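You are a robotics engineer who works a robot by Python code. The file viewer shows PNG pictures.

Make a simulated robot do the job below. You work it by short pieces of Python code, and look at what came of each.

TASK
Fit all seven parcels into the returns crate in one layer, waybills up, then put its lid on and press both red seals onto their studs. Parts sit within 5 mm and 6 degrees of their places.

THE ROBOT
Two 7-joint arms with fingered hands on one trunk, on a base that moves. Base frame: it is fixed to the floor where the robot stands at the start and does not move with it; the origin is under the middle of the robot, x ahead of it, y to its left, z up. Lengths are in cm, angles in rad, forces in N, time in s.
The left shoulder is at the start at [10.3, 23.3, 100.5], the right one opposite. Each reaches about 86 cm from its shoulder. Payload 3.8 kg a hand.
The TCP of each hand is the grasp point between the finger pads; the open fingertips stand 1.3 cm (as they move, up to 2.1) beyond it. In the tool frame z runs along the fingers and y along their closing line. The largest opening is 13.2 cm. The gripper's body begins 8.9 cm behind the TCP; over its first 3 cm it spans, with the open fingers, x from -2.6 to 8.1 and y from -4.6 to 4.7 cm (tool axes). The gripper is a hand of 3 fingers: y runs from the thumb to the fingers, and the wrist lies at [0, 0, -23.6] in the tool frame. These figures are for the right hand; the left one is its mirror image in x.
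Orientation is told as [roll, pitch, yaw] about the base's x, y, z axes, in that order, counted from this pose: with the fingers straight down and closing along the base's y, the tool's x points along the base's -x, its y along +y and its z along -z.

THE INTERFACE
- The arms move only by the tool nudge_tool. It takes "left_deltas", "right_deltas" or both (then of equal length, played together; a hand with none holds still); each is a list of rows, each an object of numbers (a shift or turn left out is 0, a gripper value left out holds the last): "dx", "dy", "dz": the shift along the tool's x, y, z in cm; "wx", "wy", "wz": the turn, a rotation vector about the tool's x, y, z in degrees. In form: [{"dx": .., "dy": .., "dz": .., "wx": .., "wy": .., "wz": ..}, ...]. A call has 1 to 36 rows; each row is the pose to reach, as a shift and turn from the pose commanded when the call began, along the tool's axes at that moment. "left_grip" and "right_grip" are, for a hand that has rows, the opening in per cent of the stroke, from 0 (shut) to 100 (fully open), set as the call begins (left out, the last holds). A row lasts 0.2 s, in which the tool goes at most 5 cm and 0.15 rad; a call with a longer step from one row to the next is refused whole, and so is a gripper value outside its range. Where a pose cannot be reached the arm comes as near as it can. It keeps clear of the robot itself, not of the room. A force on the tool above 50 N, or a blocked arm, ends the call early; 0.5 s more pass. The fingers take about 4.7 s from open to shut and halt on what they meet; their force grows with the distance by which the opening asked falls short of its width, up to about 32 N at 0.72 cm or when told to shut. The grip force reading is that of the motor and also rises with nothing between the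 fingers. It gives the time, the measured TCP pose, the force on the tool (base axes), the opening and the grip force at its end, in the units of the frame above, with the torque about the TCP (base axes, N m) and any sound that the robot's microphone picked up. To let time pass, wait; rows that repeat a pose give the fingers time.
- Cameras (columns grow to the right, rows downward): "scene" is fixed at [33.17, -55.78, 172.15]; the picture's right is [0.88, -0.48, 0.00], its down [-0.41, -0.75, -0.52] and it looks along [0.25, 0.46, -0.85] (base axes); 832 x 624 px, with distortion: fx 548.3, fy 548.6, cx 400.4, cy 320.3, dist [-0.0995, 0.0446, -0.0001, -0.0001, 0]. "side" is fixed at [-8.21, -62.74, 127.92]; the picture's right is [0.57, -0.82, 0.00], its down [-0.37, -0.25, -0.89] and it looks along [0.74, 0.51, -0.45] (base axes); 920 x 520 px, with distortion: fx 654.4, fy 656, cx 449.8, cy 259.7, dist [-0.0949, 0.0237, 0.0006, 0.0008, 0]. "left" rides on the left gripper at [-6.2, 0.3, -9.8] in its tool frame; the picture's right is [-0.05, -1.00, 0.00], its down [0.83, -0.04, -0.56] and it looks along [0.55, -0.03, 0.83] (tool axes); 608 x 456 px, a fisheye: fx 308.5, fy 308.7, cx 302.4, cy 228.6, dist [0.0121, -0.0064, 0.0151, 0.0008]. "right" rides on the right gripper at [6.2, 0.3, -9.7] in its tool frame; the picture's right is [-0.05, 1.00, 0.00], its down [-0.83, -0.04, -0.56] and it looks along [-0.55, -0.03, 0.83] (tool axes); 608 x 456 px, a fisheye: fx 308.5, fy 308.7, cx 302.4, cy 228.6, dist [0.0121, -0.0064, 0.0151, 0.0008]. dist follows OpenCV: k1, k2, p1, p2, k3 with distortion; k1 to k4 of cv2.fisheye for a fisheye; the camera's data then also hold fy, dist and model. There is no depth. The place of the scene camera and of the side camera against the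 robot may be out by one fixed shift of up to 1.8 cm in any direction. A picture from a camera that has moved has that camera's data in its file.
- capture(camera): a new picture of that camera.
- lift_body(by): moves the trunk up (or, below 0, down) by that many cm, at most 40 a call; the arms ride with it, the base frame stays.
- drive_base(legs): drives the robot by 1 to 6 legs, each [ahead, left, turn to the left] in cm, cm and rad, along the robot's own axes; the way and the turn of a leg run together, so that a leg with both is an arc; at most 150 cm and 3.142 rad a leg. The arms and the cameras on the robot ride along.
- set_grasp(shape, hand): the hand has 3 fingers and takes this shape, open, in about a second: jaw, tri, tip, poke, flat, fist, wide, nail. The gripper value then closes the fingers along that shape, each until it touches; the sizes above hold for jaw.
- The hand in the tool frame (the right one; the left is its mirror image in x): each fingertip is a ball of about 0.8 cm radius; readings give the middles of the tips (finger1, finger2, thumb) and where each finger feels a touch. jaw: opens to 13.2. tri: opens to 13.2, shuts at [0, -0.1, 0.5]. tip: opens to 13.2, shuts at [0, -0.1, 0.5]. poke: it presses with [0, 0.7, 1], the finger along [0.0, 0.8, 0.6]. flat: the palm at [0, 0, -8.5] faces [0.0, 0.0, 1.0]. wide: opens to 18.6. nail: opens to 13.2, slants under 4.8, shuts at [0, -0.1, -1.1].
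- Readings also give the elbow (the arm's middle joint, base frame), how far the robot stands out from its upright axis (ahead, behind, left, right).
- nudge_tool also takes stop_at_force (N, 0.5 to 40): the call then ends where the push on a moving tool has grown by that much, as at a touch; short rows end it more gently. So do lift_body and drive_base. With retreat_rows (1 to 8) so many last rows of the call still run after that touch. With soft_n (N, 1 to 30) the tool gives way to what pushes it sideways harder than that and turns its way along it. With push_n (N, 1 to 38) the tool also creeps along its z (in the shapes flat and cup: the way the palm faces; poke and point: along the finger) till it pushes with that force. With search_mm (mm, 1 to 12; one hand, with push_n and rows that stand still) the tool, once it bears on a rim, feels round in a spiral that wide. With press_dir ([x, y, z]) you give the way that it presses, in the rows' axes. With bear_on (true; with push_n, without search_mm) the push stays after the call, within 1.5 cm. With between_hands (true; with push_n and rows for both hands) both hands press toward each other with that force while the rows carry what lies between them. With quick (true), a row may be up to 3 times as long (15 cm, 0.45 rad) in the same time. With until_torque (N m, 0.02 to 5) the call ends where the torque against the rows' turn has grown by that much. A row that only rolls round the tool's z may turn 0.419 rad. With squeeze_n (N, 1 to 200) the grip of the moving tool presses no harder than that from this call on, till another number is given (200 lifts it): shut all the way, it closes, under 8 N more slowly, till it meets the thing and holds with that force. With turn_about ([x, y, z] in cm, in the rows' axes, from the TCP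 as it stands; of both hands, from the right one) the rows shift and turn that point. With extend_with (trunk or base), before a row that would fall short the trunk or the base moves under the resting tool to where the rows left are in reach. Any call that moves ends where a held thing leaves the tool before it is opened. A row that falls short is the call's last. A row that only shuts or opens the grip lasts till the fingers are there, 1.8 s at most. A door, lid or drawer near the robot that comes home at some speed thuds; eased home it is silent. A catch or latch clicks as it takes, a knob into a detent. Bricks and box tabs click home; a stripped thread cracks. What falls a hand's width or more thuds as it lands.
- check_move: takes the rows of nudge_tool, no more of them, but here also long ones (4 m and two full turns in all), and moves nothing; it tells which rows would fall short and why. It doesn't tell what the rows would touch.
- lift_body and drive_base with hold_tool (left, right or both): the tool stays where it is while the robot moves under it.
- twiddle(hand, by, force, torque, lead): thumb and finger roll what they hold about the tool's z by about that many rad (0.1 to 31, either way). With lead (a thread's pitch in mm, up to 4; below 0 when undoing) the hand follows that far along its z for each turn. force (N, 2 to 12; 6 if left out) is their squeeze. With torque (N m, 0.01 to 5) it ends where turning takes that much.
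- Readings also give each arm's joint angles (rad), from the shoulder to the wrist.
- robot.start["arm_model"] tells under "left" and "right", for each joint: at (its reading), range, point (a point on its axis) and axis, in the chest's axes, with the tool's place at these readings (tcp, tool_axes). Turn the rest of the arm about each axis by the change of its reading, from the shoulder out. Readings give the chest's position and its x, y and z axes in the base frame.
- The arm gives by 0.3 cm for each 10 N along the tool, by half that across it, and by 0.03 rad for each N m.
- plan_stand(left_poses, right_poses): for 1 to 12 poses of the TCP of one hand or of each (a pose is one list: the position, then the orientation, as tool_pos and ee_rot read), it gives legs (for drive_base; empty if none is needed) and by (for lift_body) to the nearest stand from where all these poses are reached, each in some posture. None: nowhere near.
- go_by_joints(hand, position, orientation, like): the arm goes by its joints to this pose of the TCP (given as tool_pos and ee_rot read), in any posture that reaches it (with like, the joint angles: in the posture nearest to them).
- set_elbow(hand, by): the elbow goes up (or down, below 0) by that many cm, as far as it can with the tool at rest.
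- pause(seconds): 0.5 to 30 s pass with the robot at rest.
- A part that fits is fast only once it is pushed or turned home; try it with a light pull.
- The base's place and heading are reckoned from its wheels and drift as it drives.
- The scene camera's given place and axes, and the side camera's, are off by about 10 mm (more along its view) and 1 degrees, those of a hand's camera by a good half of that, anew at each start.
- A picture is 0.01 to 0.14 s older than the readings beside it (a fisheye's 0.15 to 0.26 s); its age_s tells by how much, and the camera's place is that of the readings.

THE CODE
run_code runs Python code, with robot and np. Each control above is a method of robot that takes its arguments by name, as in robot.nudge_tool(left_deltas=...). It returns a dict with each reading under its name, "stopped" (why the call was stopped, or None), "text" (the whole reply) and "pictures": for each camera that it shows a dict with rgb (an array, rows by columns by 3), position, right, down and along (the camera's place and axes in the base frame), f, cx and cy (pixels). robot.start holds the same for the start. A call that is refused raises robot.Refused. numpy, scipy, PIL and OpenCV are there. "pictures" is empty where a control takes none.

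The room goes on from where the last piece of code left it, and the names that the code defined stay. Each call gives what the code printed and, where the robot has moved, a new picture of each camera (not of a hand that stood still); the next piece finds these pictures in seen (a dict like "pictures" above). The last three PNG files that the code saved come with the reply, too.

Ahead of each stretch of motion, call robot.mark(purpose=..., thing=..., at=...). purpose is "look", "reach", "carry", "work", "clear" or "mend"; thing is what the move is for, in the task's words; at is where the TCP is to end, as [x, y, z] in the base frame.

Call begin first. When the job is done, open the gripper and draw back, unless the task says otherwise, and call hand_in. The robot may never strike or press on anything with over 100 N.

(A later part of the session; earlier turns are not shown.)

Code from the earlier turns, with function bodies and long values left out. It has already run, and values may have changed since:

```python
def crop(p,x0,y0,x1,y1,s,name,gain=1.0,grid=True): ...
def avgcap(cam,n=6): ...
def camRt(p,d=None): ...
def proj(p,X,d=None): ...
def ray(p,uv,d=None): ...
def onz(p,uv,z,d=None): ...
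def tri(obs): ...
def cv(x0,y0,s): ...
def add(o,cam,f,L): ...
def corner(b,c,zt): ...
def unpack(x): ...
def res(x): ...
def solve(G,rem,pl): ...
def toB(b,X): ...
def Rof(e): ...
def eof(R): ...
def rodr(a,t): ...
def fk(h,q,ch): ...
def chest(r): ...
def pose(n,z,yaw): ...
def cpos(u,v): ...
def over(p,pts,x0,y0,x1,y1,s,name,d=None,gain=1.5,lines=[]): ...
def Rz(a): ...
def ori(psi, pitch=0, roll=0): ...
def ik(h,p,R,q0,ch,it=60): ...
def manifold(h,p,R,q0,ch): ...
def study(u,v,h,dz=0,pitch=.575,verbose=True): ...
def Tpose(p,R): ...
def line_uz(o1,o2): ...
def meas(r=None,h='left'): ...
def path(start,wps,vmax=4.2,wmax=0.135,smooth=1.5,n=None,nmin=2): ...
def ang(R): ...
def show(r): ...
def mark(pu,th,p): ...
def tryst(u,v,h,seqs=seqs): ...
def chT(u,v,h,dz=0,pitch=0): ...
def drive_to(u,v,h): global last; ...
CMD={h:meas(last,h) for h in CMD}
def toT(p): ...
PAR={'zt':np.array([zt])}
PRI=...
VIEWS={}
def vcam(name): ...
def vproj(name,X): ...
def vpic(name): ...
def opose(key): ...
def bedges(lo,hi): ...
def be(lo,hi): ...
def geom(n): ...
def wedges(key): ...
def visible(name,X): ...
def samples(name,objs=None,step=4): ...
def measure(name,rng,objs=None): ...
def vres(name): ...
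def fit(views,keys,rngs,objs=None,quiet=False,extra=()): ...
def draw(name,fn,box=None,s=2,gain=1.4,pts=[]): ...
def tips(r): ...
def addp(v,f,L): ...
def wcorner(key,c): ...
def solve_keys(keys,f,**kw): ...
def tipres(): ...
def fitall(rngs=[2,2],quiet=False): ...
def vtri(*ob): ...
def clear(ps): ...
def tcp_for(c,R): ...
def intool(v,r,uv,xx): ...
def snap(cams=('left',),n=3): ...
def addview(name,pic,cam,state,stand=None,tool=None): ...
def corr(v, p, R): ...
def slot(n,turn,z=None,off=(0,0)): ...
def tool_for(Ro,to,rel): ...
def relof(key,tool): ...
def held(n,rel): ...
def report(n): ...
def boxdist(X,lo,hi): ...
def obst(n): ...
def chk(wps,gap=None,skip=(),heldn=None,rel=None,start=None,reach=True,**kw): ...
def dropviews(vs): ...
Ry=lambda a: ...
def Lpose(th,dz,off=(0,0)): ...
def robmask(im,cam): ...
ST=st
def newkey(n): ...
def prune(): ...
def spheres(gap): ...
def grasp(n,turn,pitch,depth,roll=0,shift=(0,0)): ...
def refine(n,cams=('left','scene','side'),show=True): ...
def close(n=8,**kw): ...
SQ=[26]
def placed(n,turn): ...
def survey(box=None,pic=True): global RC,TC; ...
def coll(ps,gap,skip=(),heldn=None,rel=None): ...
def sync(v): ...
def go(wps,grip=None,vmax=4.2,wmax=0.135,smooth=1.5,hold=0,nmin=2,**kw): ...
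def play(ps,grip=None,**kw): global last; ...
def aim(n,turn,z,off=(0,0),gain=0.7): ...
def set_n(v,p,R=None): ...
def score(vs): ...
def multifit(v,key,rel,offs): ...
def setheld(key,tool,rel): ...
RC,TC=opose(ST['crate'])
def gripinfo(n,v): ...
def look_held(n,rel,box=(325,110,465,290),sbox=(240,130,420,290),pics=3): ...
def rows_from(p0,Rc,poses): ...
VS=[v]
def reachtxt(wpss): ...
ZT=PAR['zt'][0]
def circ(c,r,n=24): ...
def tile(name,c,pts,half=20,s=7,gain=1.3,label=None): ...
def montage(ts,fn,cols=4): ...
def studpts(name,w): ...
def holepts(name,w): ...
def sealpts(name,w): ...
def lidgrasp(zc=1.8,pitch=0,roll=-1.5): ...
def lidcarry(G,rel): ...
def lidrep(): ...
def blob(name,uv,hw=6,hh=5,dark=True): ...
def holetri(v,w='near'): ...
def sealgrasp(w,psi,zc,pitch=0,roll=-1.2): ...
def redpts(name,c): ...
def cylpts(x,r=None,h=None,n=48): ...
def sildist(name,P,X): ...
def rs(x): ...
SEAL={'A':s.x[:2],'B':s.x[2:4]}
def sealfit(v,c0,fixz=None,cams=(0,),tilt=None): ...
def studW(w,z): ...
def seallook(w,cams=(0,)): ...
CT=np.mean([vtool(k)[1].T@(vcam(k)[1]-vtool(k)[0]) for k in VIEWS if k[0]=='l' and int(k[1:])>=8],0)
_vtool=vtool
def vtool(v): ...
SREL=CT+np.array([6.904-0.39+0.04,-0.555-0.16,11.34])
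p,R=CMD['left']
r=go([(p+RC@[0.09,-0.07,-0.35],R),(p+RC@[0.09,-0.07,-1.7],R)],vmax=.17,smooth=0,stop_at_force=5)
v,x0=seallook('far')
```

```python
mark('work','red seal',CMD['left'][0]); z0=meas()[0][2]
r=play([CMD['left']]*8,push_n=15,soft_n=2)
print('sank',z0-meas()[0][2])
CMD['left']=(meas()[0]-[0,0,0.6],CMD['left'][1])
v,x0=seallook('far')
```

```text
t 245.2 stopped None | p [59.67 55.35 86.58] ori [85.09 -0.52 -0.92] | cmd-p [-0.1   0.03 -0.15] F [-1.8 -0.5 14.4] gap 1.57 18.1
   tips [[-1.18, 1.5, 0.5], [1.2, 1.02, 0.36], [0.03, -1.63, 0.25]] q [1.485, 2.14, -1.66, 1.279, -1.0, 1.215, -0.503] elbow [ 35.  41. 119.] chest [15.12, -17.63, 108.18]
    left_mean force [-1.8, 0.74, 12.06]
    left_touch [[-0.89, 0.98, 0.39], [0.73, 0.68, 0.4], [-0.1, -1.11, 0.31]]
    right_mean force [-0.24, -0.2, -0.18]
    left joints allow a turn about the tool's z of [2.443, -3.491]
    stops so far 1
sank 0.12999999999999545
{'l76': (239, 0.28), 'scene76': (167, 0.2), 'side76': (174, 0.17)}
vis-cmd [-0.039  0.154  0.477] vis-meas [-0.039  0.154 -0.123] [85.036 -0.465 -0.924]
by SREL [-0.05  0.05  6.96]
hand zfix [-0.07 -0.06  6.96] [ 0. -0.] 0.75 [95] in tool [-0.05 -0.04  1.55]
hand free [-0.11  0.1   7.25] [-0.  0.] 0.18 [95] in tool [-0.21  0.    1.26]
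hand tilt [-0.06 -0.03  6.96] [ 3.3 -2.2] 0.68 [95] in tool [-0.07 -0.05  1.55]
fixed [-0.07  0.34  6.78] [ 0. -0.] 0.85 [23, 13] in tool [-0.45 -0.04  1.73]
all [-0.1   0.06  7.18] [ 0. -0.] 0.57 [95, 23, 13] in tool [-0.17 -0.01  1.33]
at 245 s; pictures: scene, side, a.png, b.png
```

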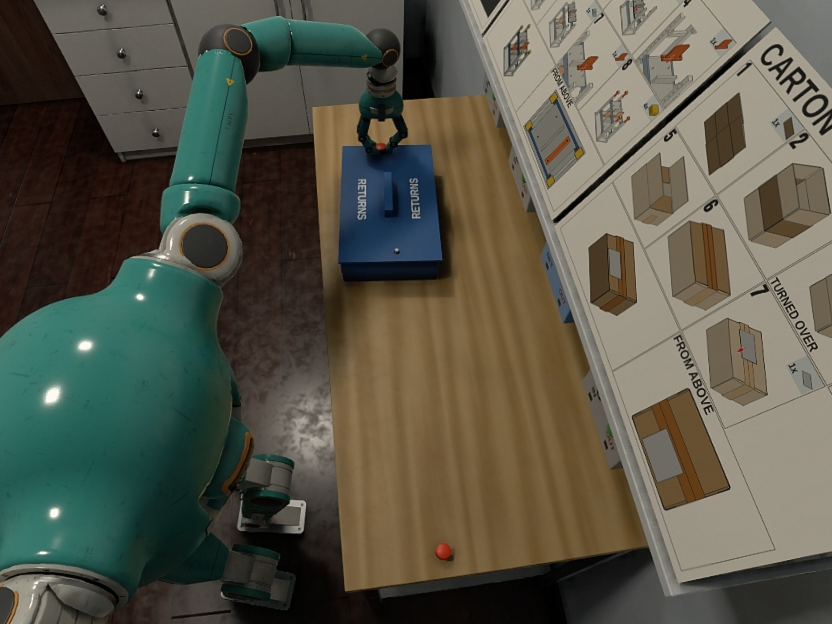

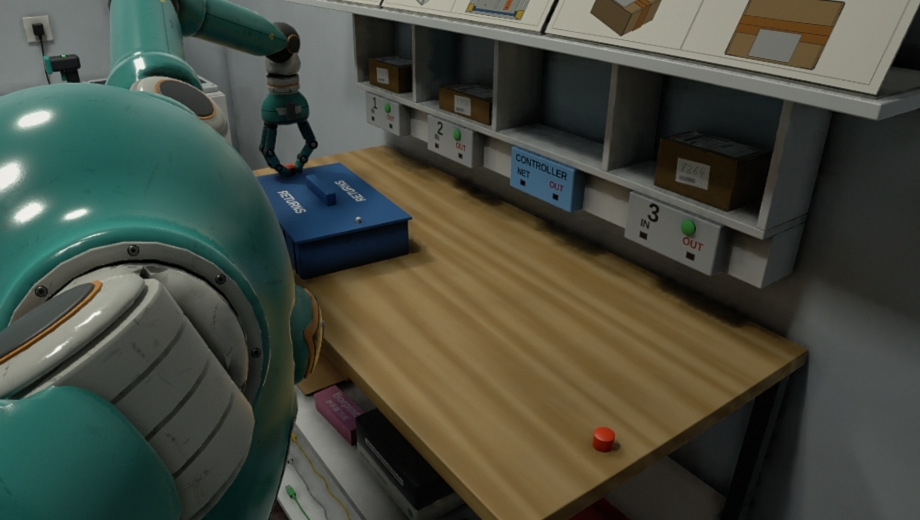

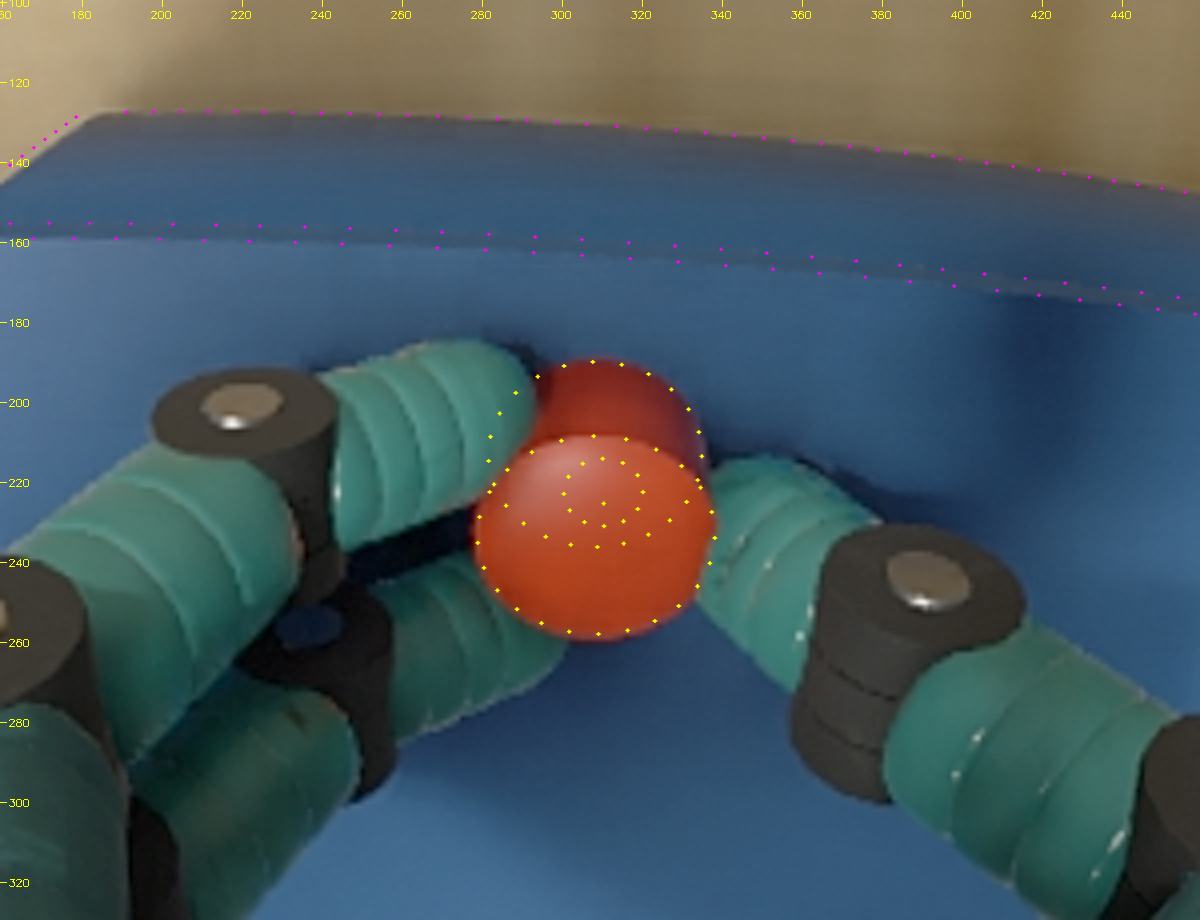

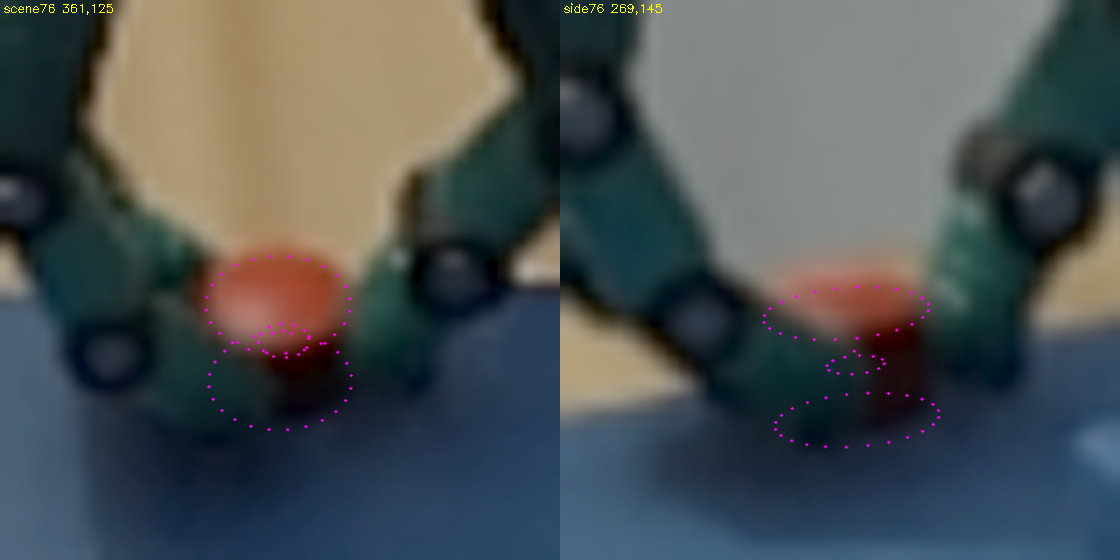

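```python
p,R=CMD['left']
r=go([(p+[0,0,0.75],R)],vmax=.15,smooth=0,hold=2,stop_at_force=20)
v,x0=seallook('far')
```

```text
t 247.4 stopped None | p [59.48 55.19 86.62] ori [85.09 -0.46 -1.2 ] | cmd-p [0.19 0.16 0.11] F [-1.9 -0.3  3.5] gap 1.58 17.7
   tips [[-1.18, 1.5, 0.5], [1.2, 1.02, 0.36], [0.0, -1.65, 0.38]] q [1.484, 2.143, -1.651, 1.279, -1.004, 1.225, -0.501] elbow [ 35.  41. 119.] chest [15.02, -17.6, 108.18]
    left_mean force [-0.77, 0.51, 2.75]
    left_touch [[-0.96, 1.03, 0.46], [0.71, 0.68, 0.45], [-0.09, -1.11, 0.18]]
    right_mean force [-0.27, -0.23, -0.26]
    left joints allow a turn about the tool's z of [2.443, -3.491]
    stops so far 1
{'l77': (240, 0.31), 'scene77': (169, 0.21), 'side77': (173, 0.18)}
vis-cmd [-0.077  0.187 -0.11 ] vis-meas [ 0.109  0.345 -0.   ] [85.064 -0.443 -1.146]
by SREL [-0.1   0.08  7.12]
hand zfix [-0.15  0.02  7.12] [ 0. -0.] 0.51 [96] in tool [-0.09 -0.01  1.55]
hand free [-0.17  0.12  7.29] [-0.  0.] 0.22 [96] in tool [-0.19  0.01  1.39]
hand tilt [-0.15  0.05  7.12] [ 2.9 -1.1] 0.47 [96] in tool [-0.12 -0.01  1.55]
fixed [0.02 0.51 6.71] [-0. -0.] 0.8 [21, 13] in tool [-0.58 -0.19  1.96]
all [-0.16  0.08  7.22] [ 0. -0.] 0.6 [96, 21, 13] in tool [-0.15  0.01  1.45]
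at 247 s; pictures: scene, side, a.png, b.png
```

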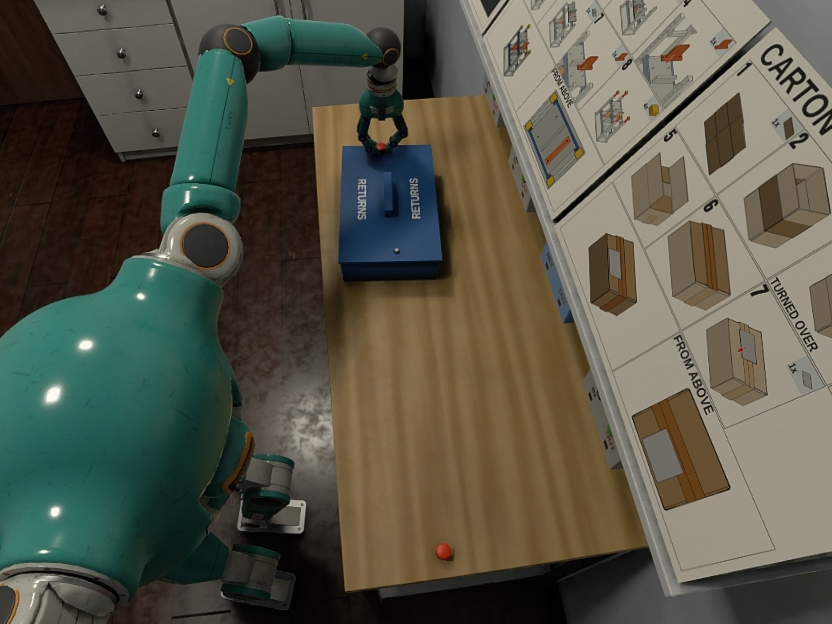

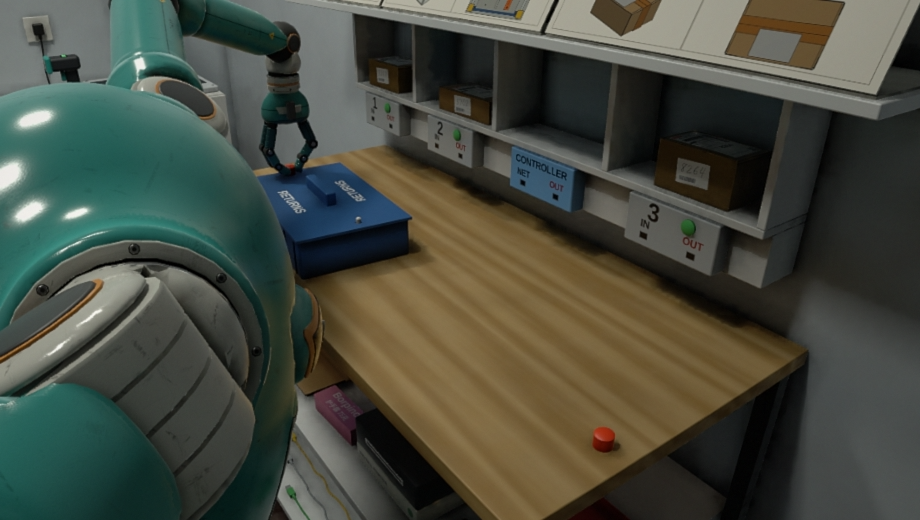

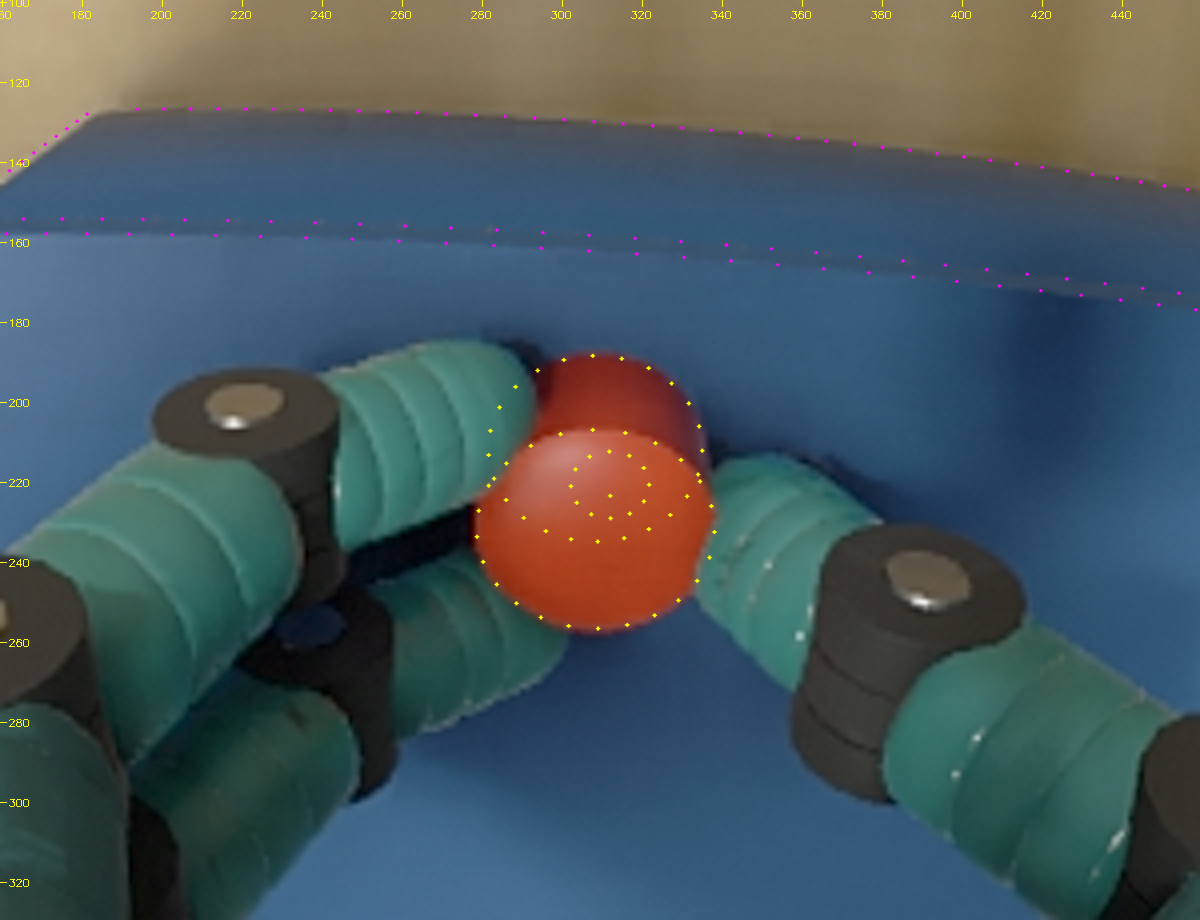

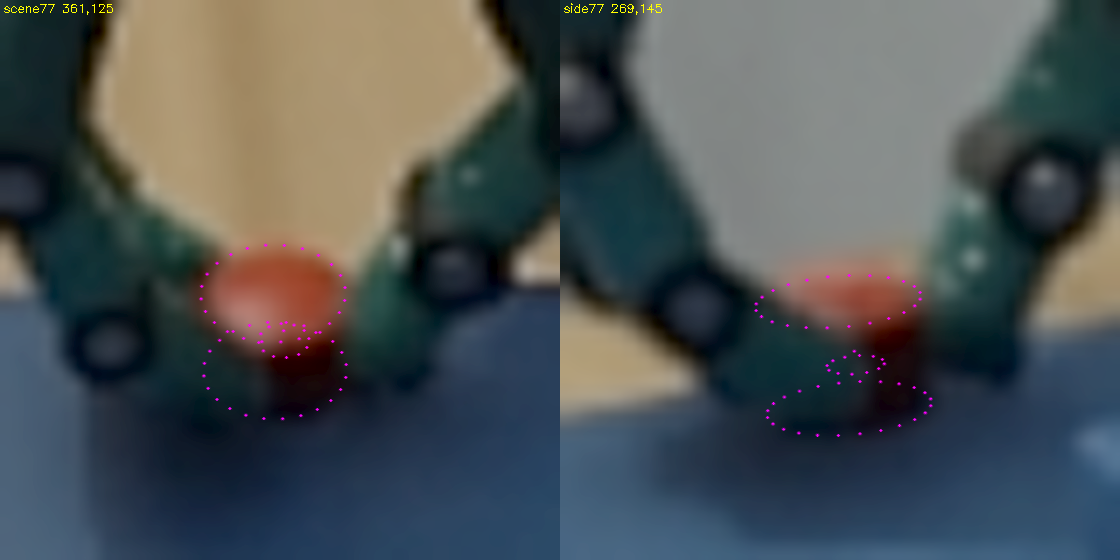

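```python
p,R=CMD['left']
r=go([(p+[0,0,0.45],R)],vmax=.15,smooth=0,hold=2,stop_at_force=8.5)
v,x0=seallook('far')
```

```text
t 249.2 stopped None | p [59.59 55.15 86.85] ori [85.03 -0.17 -1.32] | cmd-p [0.08 0.2  0.33] F [-1.  -0.6 -4.7] gap 1.5 18.1
   tips [[-1.18, 1.5, 0.5], [1.24, 0.96, 0.46], [0.0, -1.65, 0.38]] q [1.482, 2.143, -1.646, 1.279, -1.004, 1.232, -0.501] elbow [ 35.  41. 119.] chest [15.07, -17.57, 108.18]
    left_mean force [-1.32, 0.69, -4.18]
    left_touch [[-0.86, 1.01, 0.54], [0.72, 0.81, 0.39], [-0.1, -1.12, 0.39]]
    right_mean force [-0.42, -0.1, 0.24]
    left joints allow a turn about the tool's z of [2.443, -3.491]
    stops so far 1
{'l78': (248, 0.3), 'scene78': (168, 0.2), 'side78': (173, 0.19)}
vis-cmd [-0.089  0.147 -0.457] vis-meas [-0.007  0.351 -0.127] [84.96  -0.139 -1.277]
by SREL [-0.11  0.03  7.22]
hand zfix [-0.16  0.08  7.22] [ 0. -0.] 0.3 [96] in tool [-0.2  -0.01  1.55]
hand free [-0.16  0.11  7.27] [0. 0.] 0.26 [96] in tool [-0.23 -0.01  1.51]
hand tilt [-0.16  0.1   7.22] [2.4 0.1] 0.29 [96] in tool [-0.23 -0.01  1.55]
fixed [-0.01  0.56  6.63] [-0. -0.] 0.89 [23, 14] in tool [-0.68 -0.18  2.14]
all [-0.15  0.06  7.2 ] [ 0. -0.] 0.65 [96, 23, 14] in tool [-0.19 -0.02  1.58]
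at 249 s; pictures: scene, side, a.png, b.png
```

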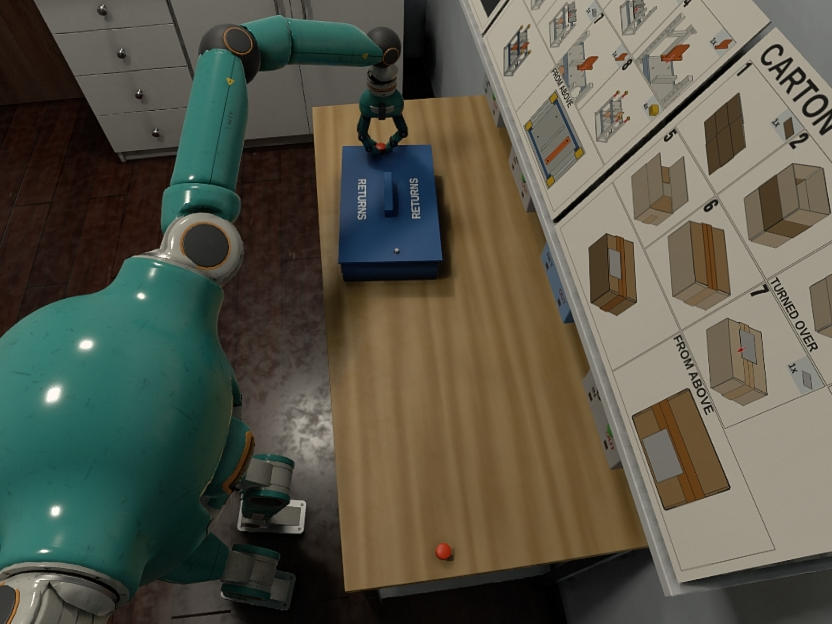

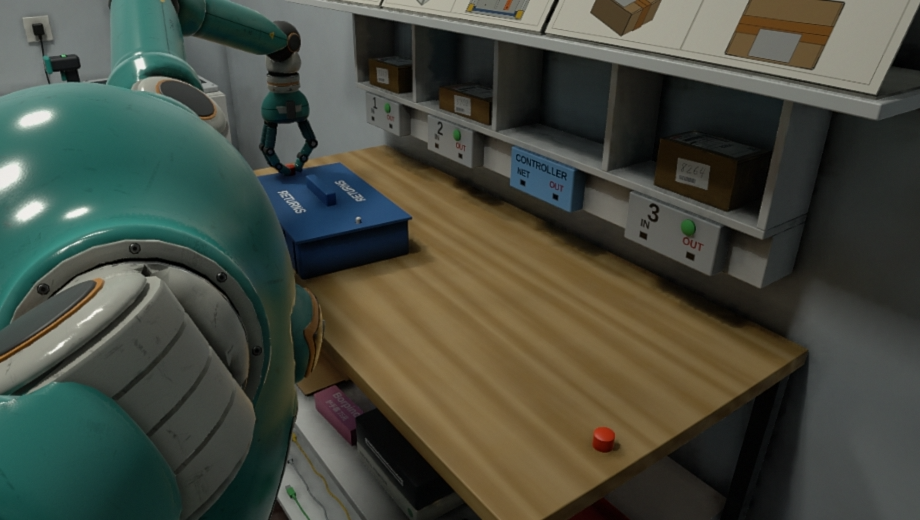

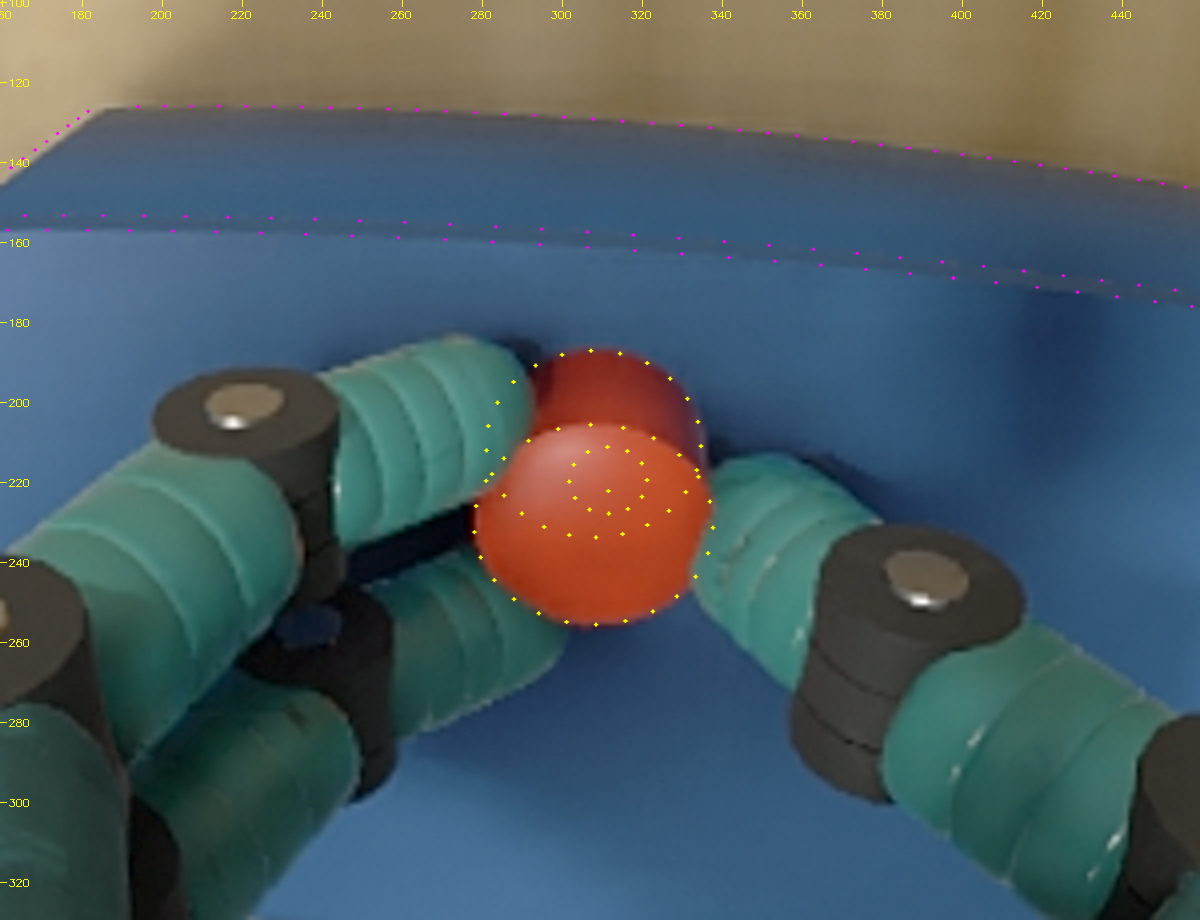

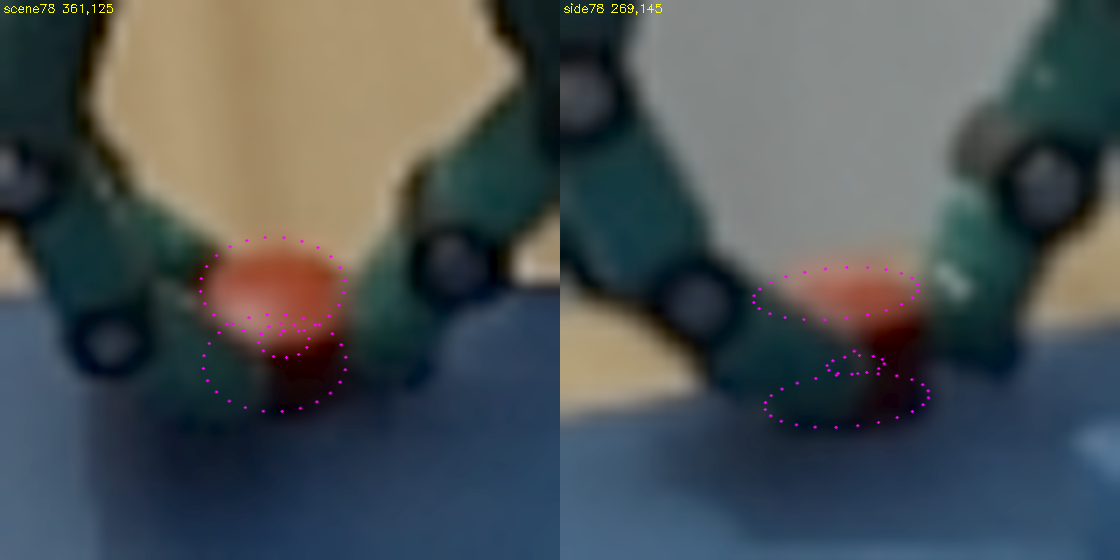

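```python
p,R=CMD['left']; q=p-[0,0,0.2]
up=(p+[0,-0.8,4.3],R)
mark('clear','red seal',up[0])
r=play([(q,R)]*3+path((q,R),[up],1.8,0.135,0),grip=30)
kl=newkey('lid'); PRI[kl]=(PAR[kl].copy(),[.2,.2,.02,.05,.003,.003]); kc=newkey('crate')
v=snap(('left','scene','side')); fit(v,['n.'+v[0]],[8,5],quiet=True); fit(v,[kl,kc,'n.'+v[0]],[5,3,2]); lidrep(); VS.append(v); RC,TC=opose(ST['crate'])
def seated(v,w):
    Rc,tc=opose(ST['crate']); rep=lambda c:(Rc.T@(c-studW(w,0))).round(2)
    for nm,kw in (('hand free',{}),('all',dict(cams=(0,1,2))),('all tilt',dict(cams=(0,1,2),tilt=.3)),('fixed',dict(cams=(1,2)))):
        x,e,n=sealfit(v,studW(w,7.1),**kw); print(nm,rep(x[:3]),np.degrees(x[3:]).round(1),round(e,2),n)
    P=cylpts(np.r_[studW(w,7.0),0,0],n=20)
    montage([tile(v[0],studW(w,7.8),P,half=42,s=5)]+[tile(k,studW(w,7.8),P,half=14,s=15,gain=1.5) for k in v[1:]]+[tile(v[0],studW(w,7.8),[],half=42,s=5)]+[tile(k,studW(w,7.8),[],half=14,s=15,gain=1.5) for k in v[1:]],'a.png',3)
seated(v,'far'); print(vtool(v[0])[0]-CMD['left'][0])
```

```text
t 251.3 stopped None | p [59.44 54.5  91.26] ori [85.09 -0.34 -1.32] | cmd-p [0.23 0.05 0.22] F [-0.5 -0.4 -0.1] gap 3.98 0.0
   tips [[-1.23, 2.81, 0.55], [1.24, 2.76, 0.49], [0.03, -2.78, 0.43]] q [1.48, 2.196, -1.517, 1.297, -1.049, 1.353, -0.466] elbow [ 34.  41. 121.] chest [15.04, -17.59, 108.18]
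    left joints allow a turn about the tool's z of [2.443, -3.491]
    stops so far 1
{'l79': (289, 0.31), 'scene79': (170, 0.16), 'side79': (177, 0.14)}
lid.k76 [59.694 41.216  1.48  84.526 -0.002  0.001] +- [0.022 0.034 0.002 0.022 0.001 0.002]
crate.k77 [59.552 41.275 -0.089] +- [0.073 0.034 0.004]
far hole-stud [ 0.17 -0.06] z 6.55
near hole-stud [ 0.12 -0.02] z 6.61
hand free [0.1  0.03 7.25] [-0.  0.] 0.23 [143]
all [0.1  0.01 7.18] [0. 0.] 0.34 [143, 34, 34]
all tilt [0.09 0.01 7.18] [0.5 0.8] 0.33 [143, 34, 34]
fixed [0.1  0.02 7.13] [-0.  0.] 0.47 [34, 34]
[-0.046  0.165 -0.27 ]
at 251 s; pictures: scene, left, side, a.png
```

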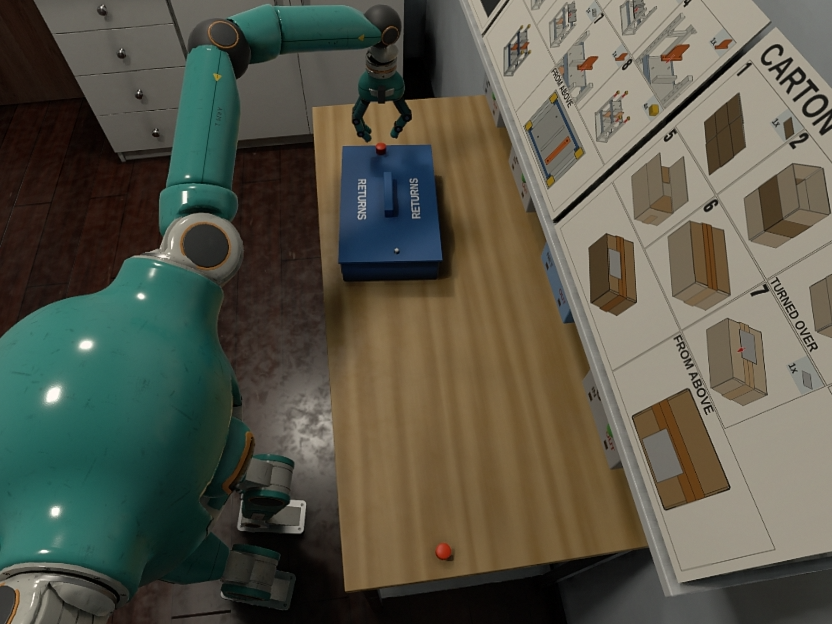

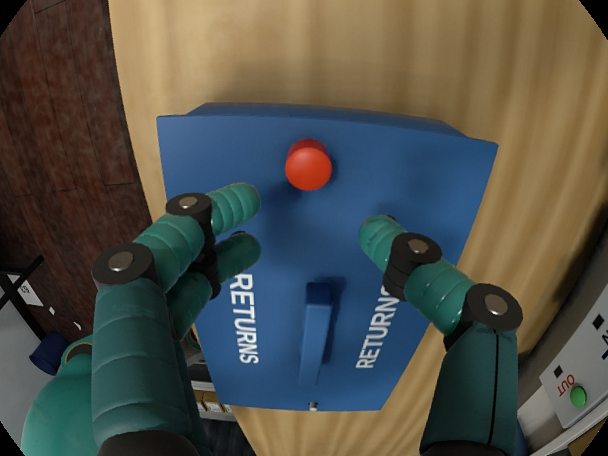

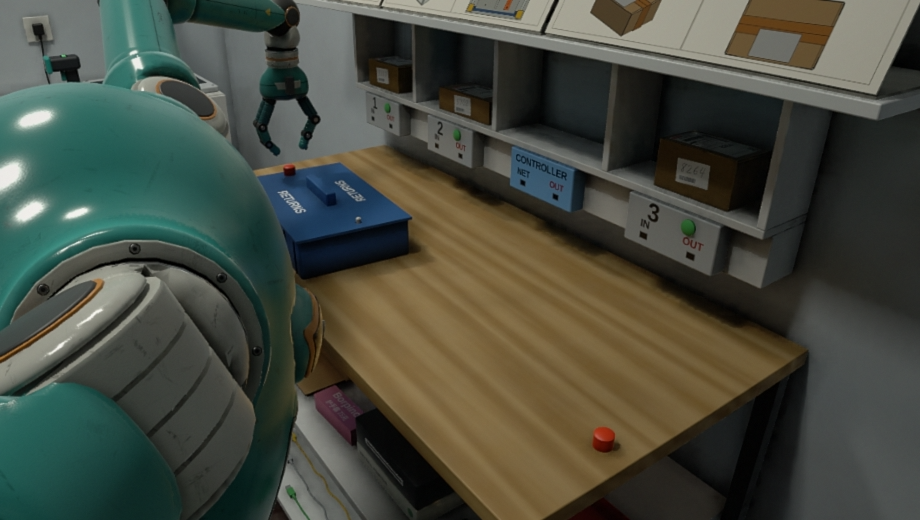

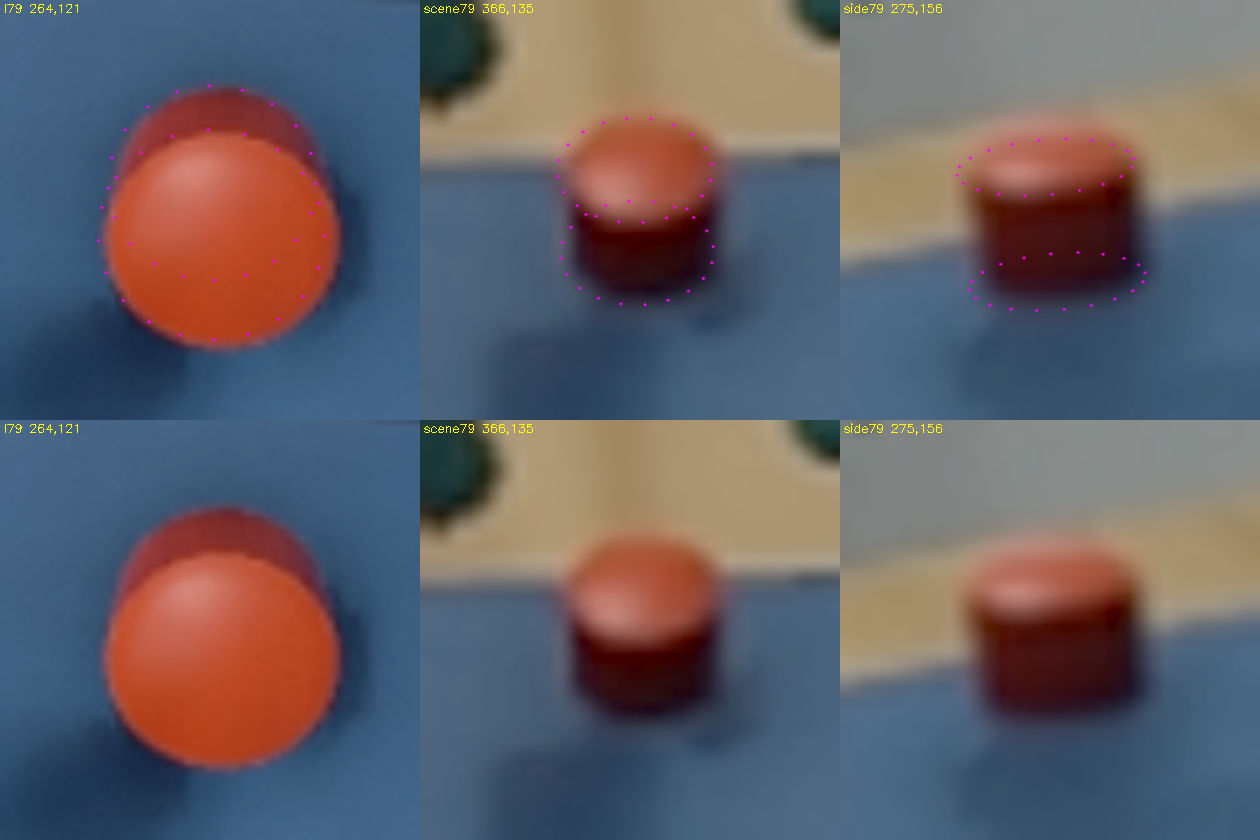

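```python
PAR[ST['crate']]=PAR['crate.k68'].copy(); RC,TC=opose(ST['crate'])
CMD['left']=(vtool(v[0])[0]+[0,0,0.1],CMD['left'][1])
G=sealgrasp('B',75,1.1); pre=(G[0]+[0,0,3.4],G[1])
w1=[(np.array([61,35,91.8]),ori(83,0,-1.2)),(np.array([62,15,90.5]),ori(80,0,-1.2)),(np.array([60.8,-23,86.]),G[1]),pre]
chk(w1+[G],gap=4,smooth=3,vmax=4)
mark('reach','red seal',G[0])
r=go(w1,smooth=3,vmax=4)
v=snap(('left','scene','side'))
def intl(w):
    pv,Rv=vtool(v[0]); o=[]
    for fz in (ZT,None):
        x,e,n=sealfit(v,np.r_[SEAL[w],ZT],fz); o.append(Rv.T@(x[:3]-pv)); print('seal bottom in tool',fz,o[-1],round(e,2),n,x[:3])
    draw(v[0],'a.png',(200,120,420,300),5,pts=cylpts(x,n=24)); return o
o=intl('B'); print(vtool(v[0])[0]-CMD['left'][0])
```

```text
24 {'hand-table': (0.05, 59)} every row is in reach
t 256.4 stopped None | p [ 60.41 -27.58  82.71] ori [75.12  0.06 -1.43] | cmd-p [0.13 0.1  0.19] F [-0.  -0.4  0.5] gap 3.98 0.0
   tips [[-1.23, 2.81, 0.55], [1.24, 2.76, 0.49], [0.03, -2.78, 0.43]] q [1.923, 0.429, -1.269, 1.485, -1.628, 1.587, 1.415] elbow [ 61.   2. 106.] chest [15.06, -17.6, 108.13]
    left joints allow a turn about the tool's z of [4.363, -1.571]
    stops so far 1
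seal bottom in tool 77.94871991012103 [-0.326 -0.204  4.661] 0.24 [159] [ 60.499 -27.4    77.949]
seal bottom in tool None [-0.362 -0.2    4.585] 0.19 [159] [ 60.507 -27.364  78.025]
[-0.216 -0.211 -0.291]
at 256 s; pictures: scene, left, side, a.png
```

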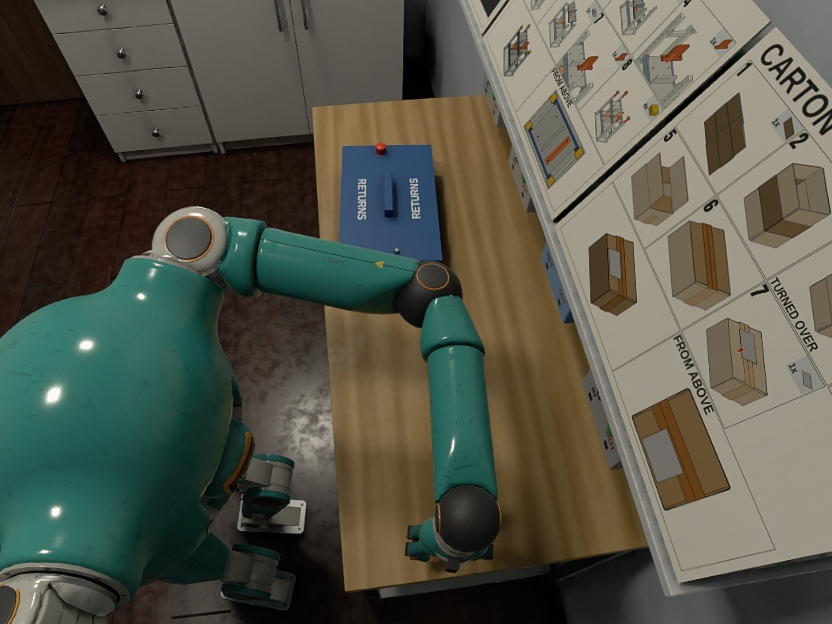

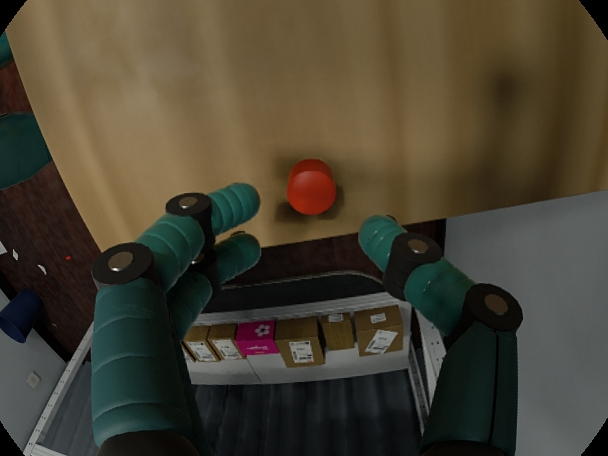

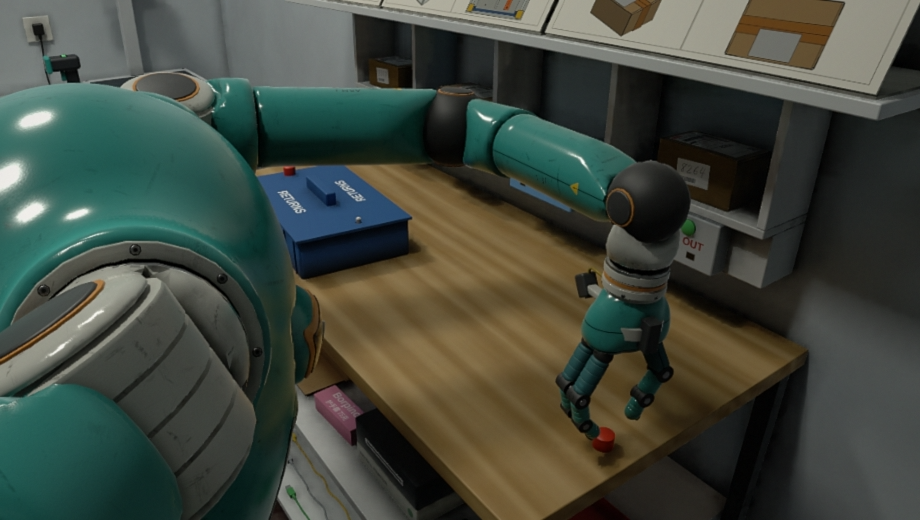

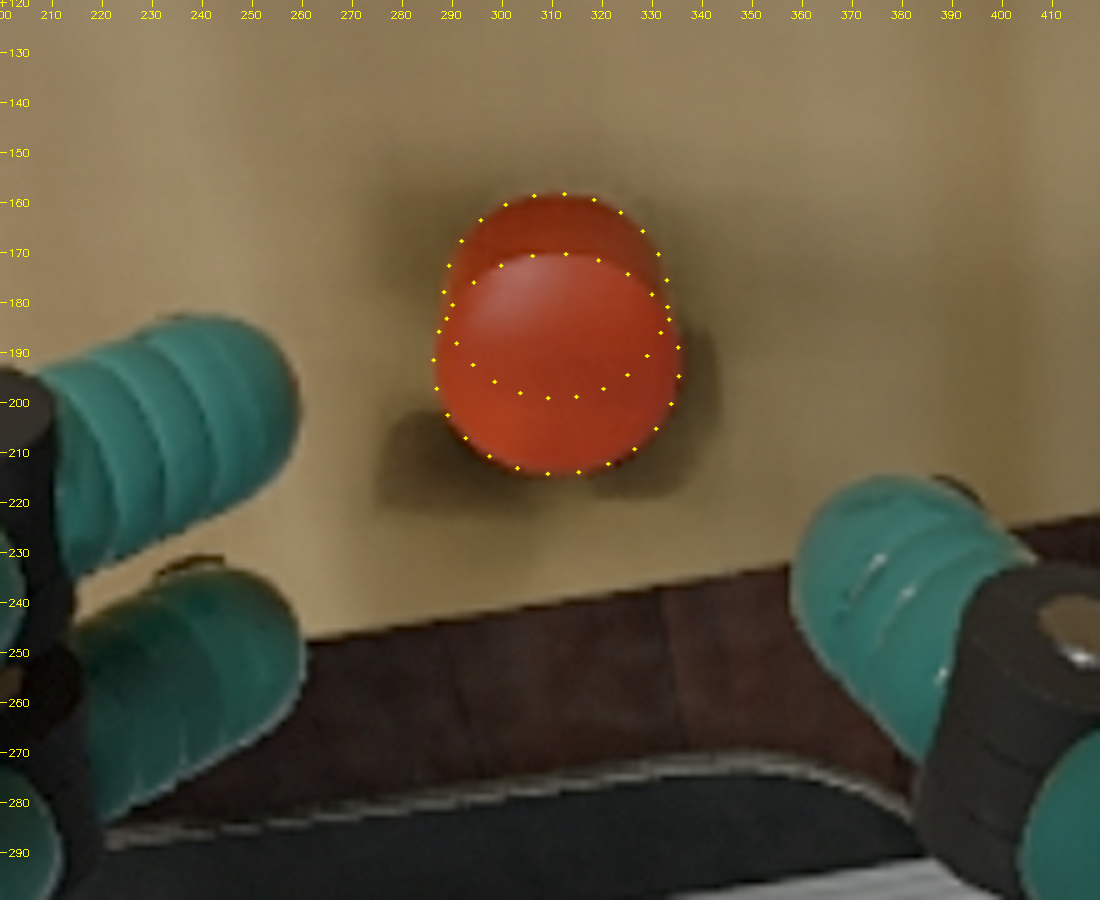

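```python
p,R=CMD['left']; WANT=np.array([-0.03,0.1,1.56])
d=R@(0.5*(o[0]+o[1])-WANT); d[2]+=0.05
r=go([(p+d,R)],vmax=0.7,smooth=0,stop_at_force=4)
v=snap(('left','scene','side')); o=intl('B')
e=o[1]-WANT; print('err',e)
if np.abs(e).max()<0.45:
    p,R=CMD['left']; tg=(p+0.8*R@e,R)
    r=play([tg]*6,grip=0)
    if r['left_finger_force']<0.85*SQ[0]: r=play([CMD['left']]*3)
    v=snap(('left','scene','side')); o=intl('B'); crop(VIEWS[v[2]]['p'],560,400,650,460,12,'b.png',1.5)
```

```text
t 258.2 stopped None | p [ 60.82 -27.52  79.59] ori [75.41  0.17 -1.49] | cmd-p [0.04 0.29 0.3 ] F [-0.3 -0.9  0.2] gap 3.98 0.0
   tips [[-1.23, 2.81, 0.55], [1.24, 2.76, 0.49], [0.03, -2.78, 0.43]] q [1.88, 0.419, -1.3, 1.459, -1.669, 1.543, 1.391] elbow [ 61.   2. 105.] chest [15.06, -17.6, 108.13]
    left joints allow a turn about the tool's z of [4.363, -1.571]
    stops so far 1
seal bottom in tool 77.94871991012103 [-0.409  0.313  1.666] 2.14 [211] [ 60.569 -27.008  77.947]
seal bottom in tool None [-0.335  0.302  1.788] 2.01 [211] [ 60.557 -27.082  77.825]
err [-0.305  0.202  0.228]
t 259.8 stopped None | p [ 60.67 -27.36  79.6 ] ori [75.23  0.06 -1.38] | cmd-p [0.09 0.4  0.11] F [ 0.1  0.  -0.3] gap 1.55 17.7
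   tips [[-1.18, 1.36, 0.53], [1.18, 1.36, 0.47], [0.01, -1.7, 0.32]] q [1.876, 0.426, -1.3, 1.473, -1.67, 1.541, 1.398] elbow [ 61.   2. 105.] chest [15.06, -17.6, 108.13]
    left_mean force [0.22, 0.14, 0.2]
    left_touch [[-0.76, 1.04, 0.45], [0.8, 0.9, 0.48], [0.16, -1.03, 0.34]]
    right_mean force [0.03, 0.16, -0.08]
    left joints allow a turn about the tool's z of [4.363, -1.571]
    stops so far 1
seal bottom in tool 77.94871991012103 [ 0.093 -0.105  1.591] 0.5 [118] [ 60.762 -27.444  77.95 ]
seal bottom in tool None [-0.006 -0.084  1.436] 0.24 [118] [ 60.77  -27.344  78.106]
at 260 s; pictures: scene, left, side, a.png, b.png
```

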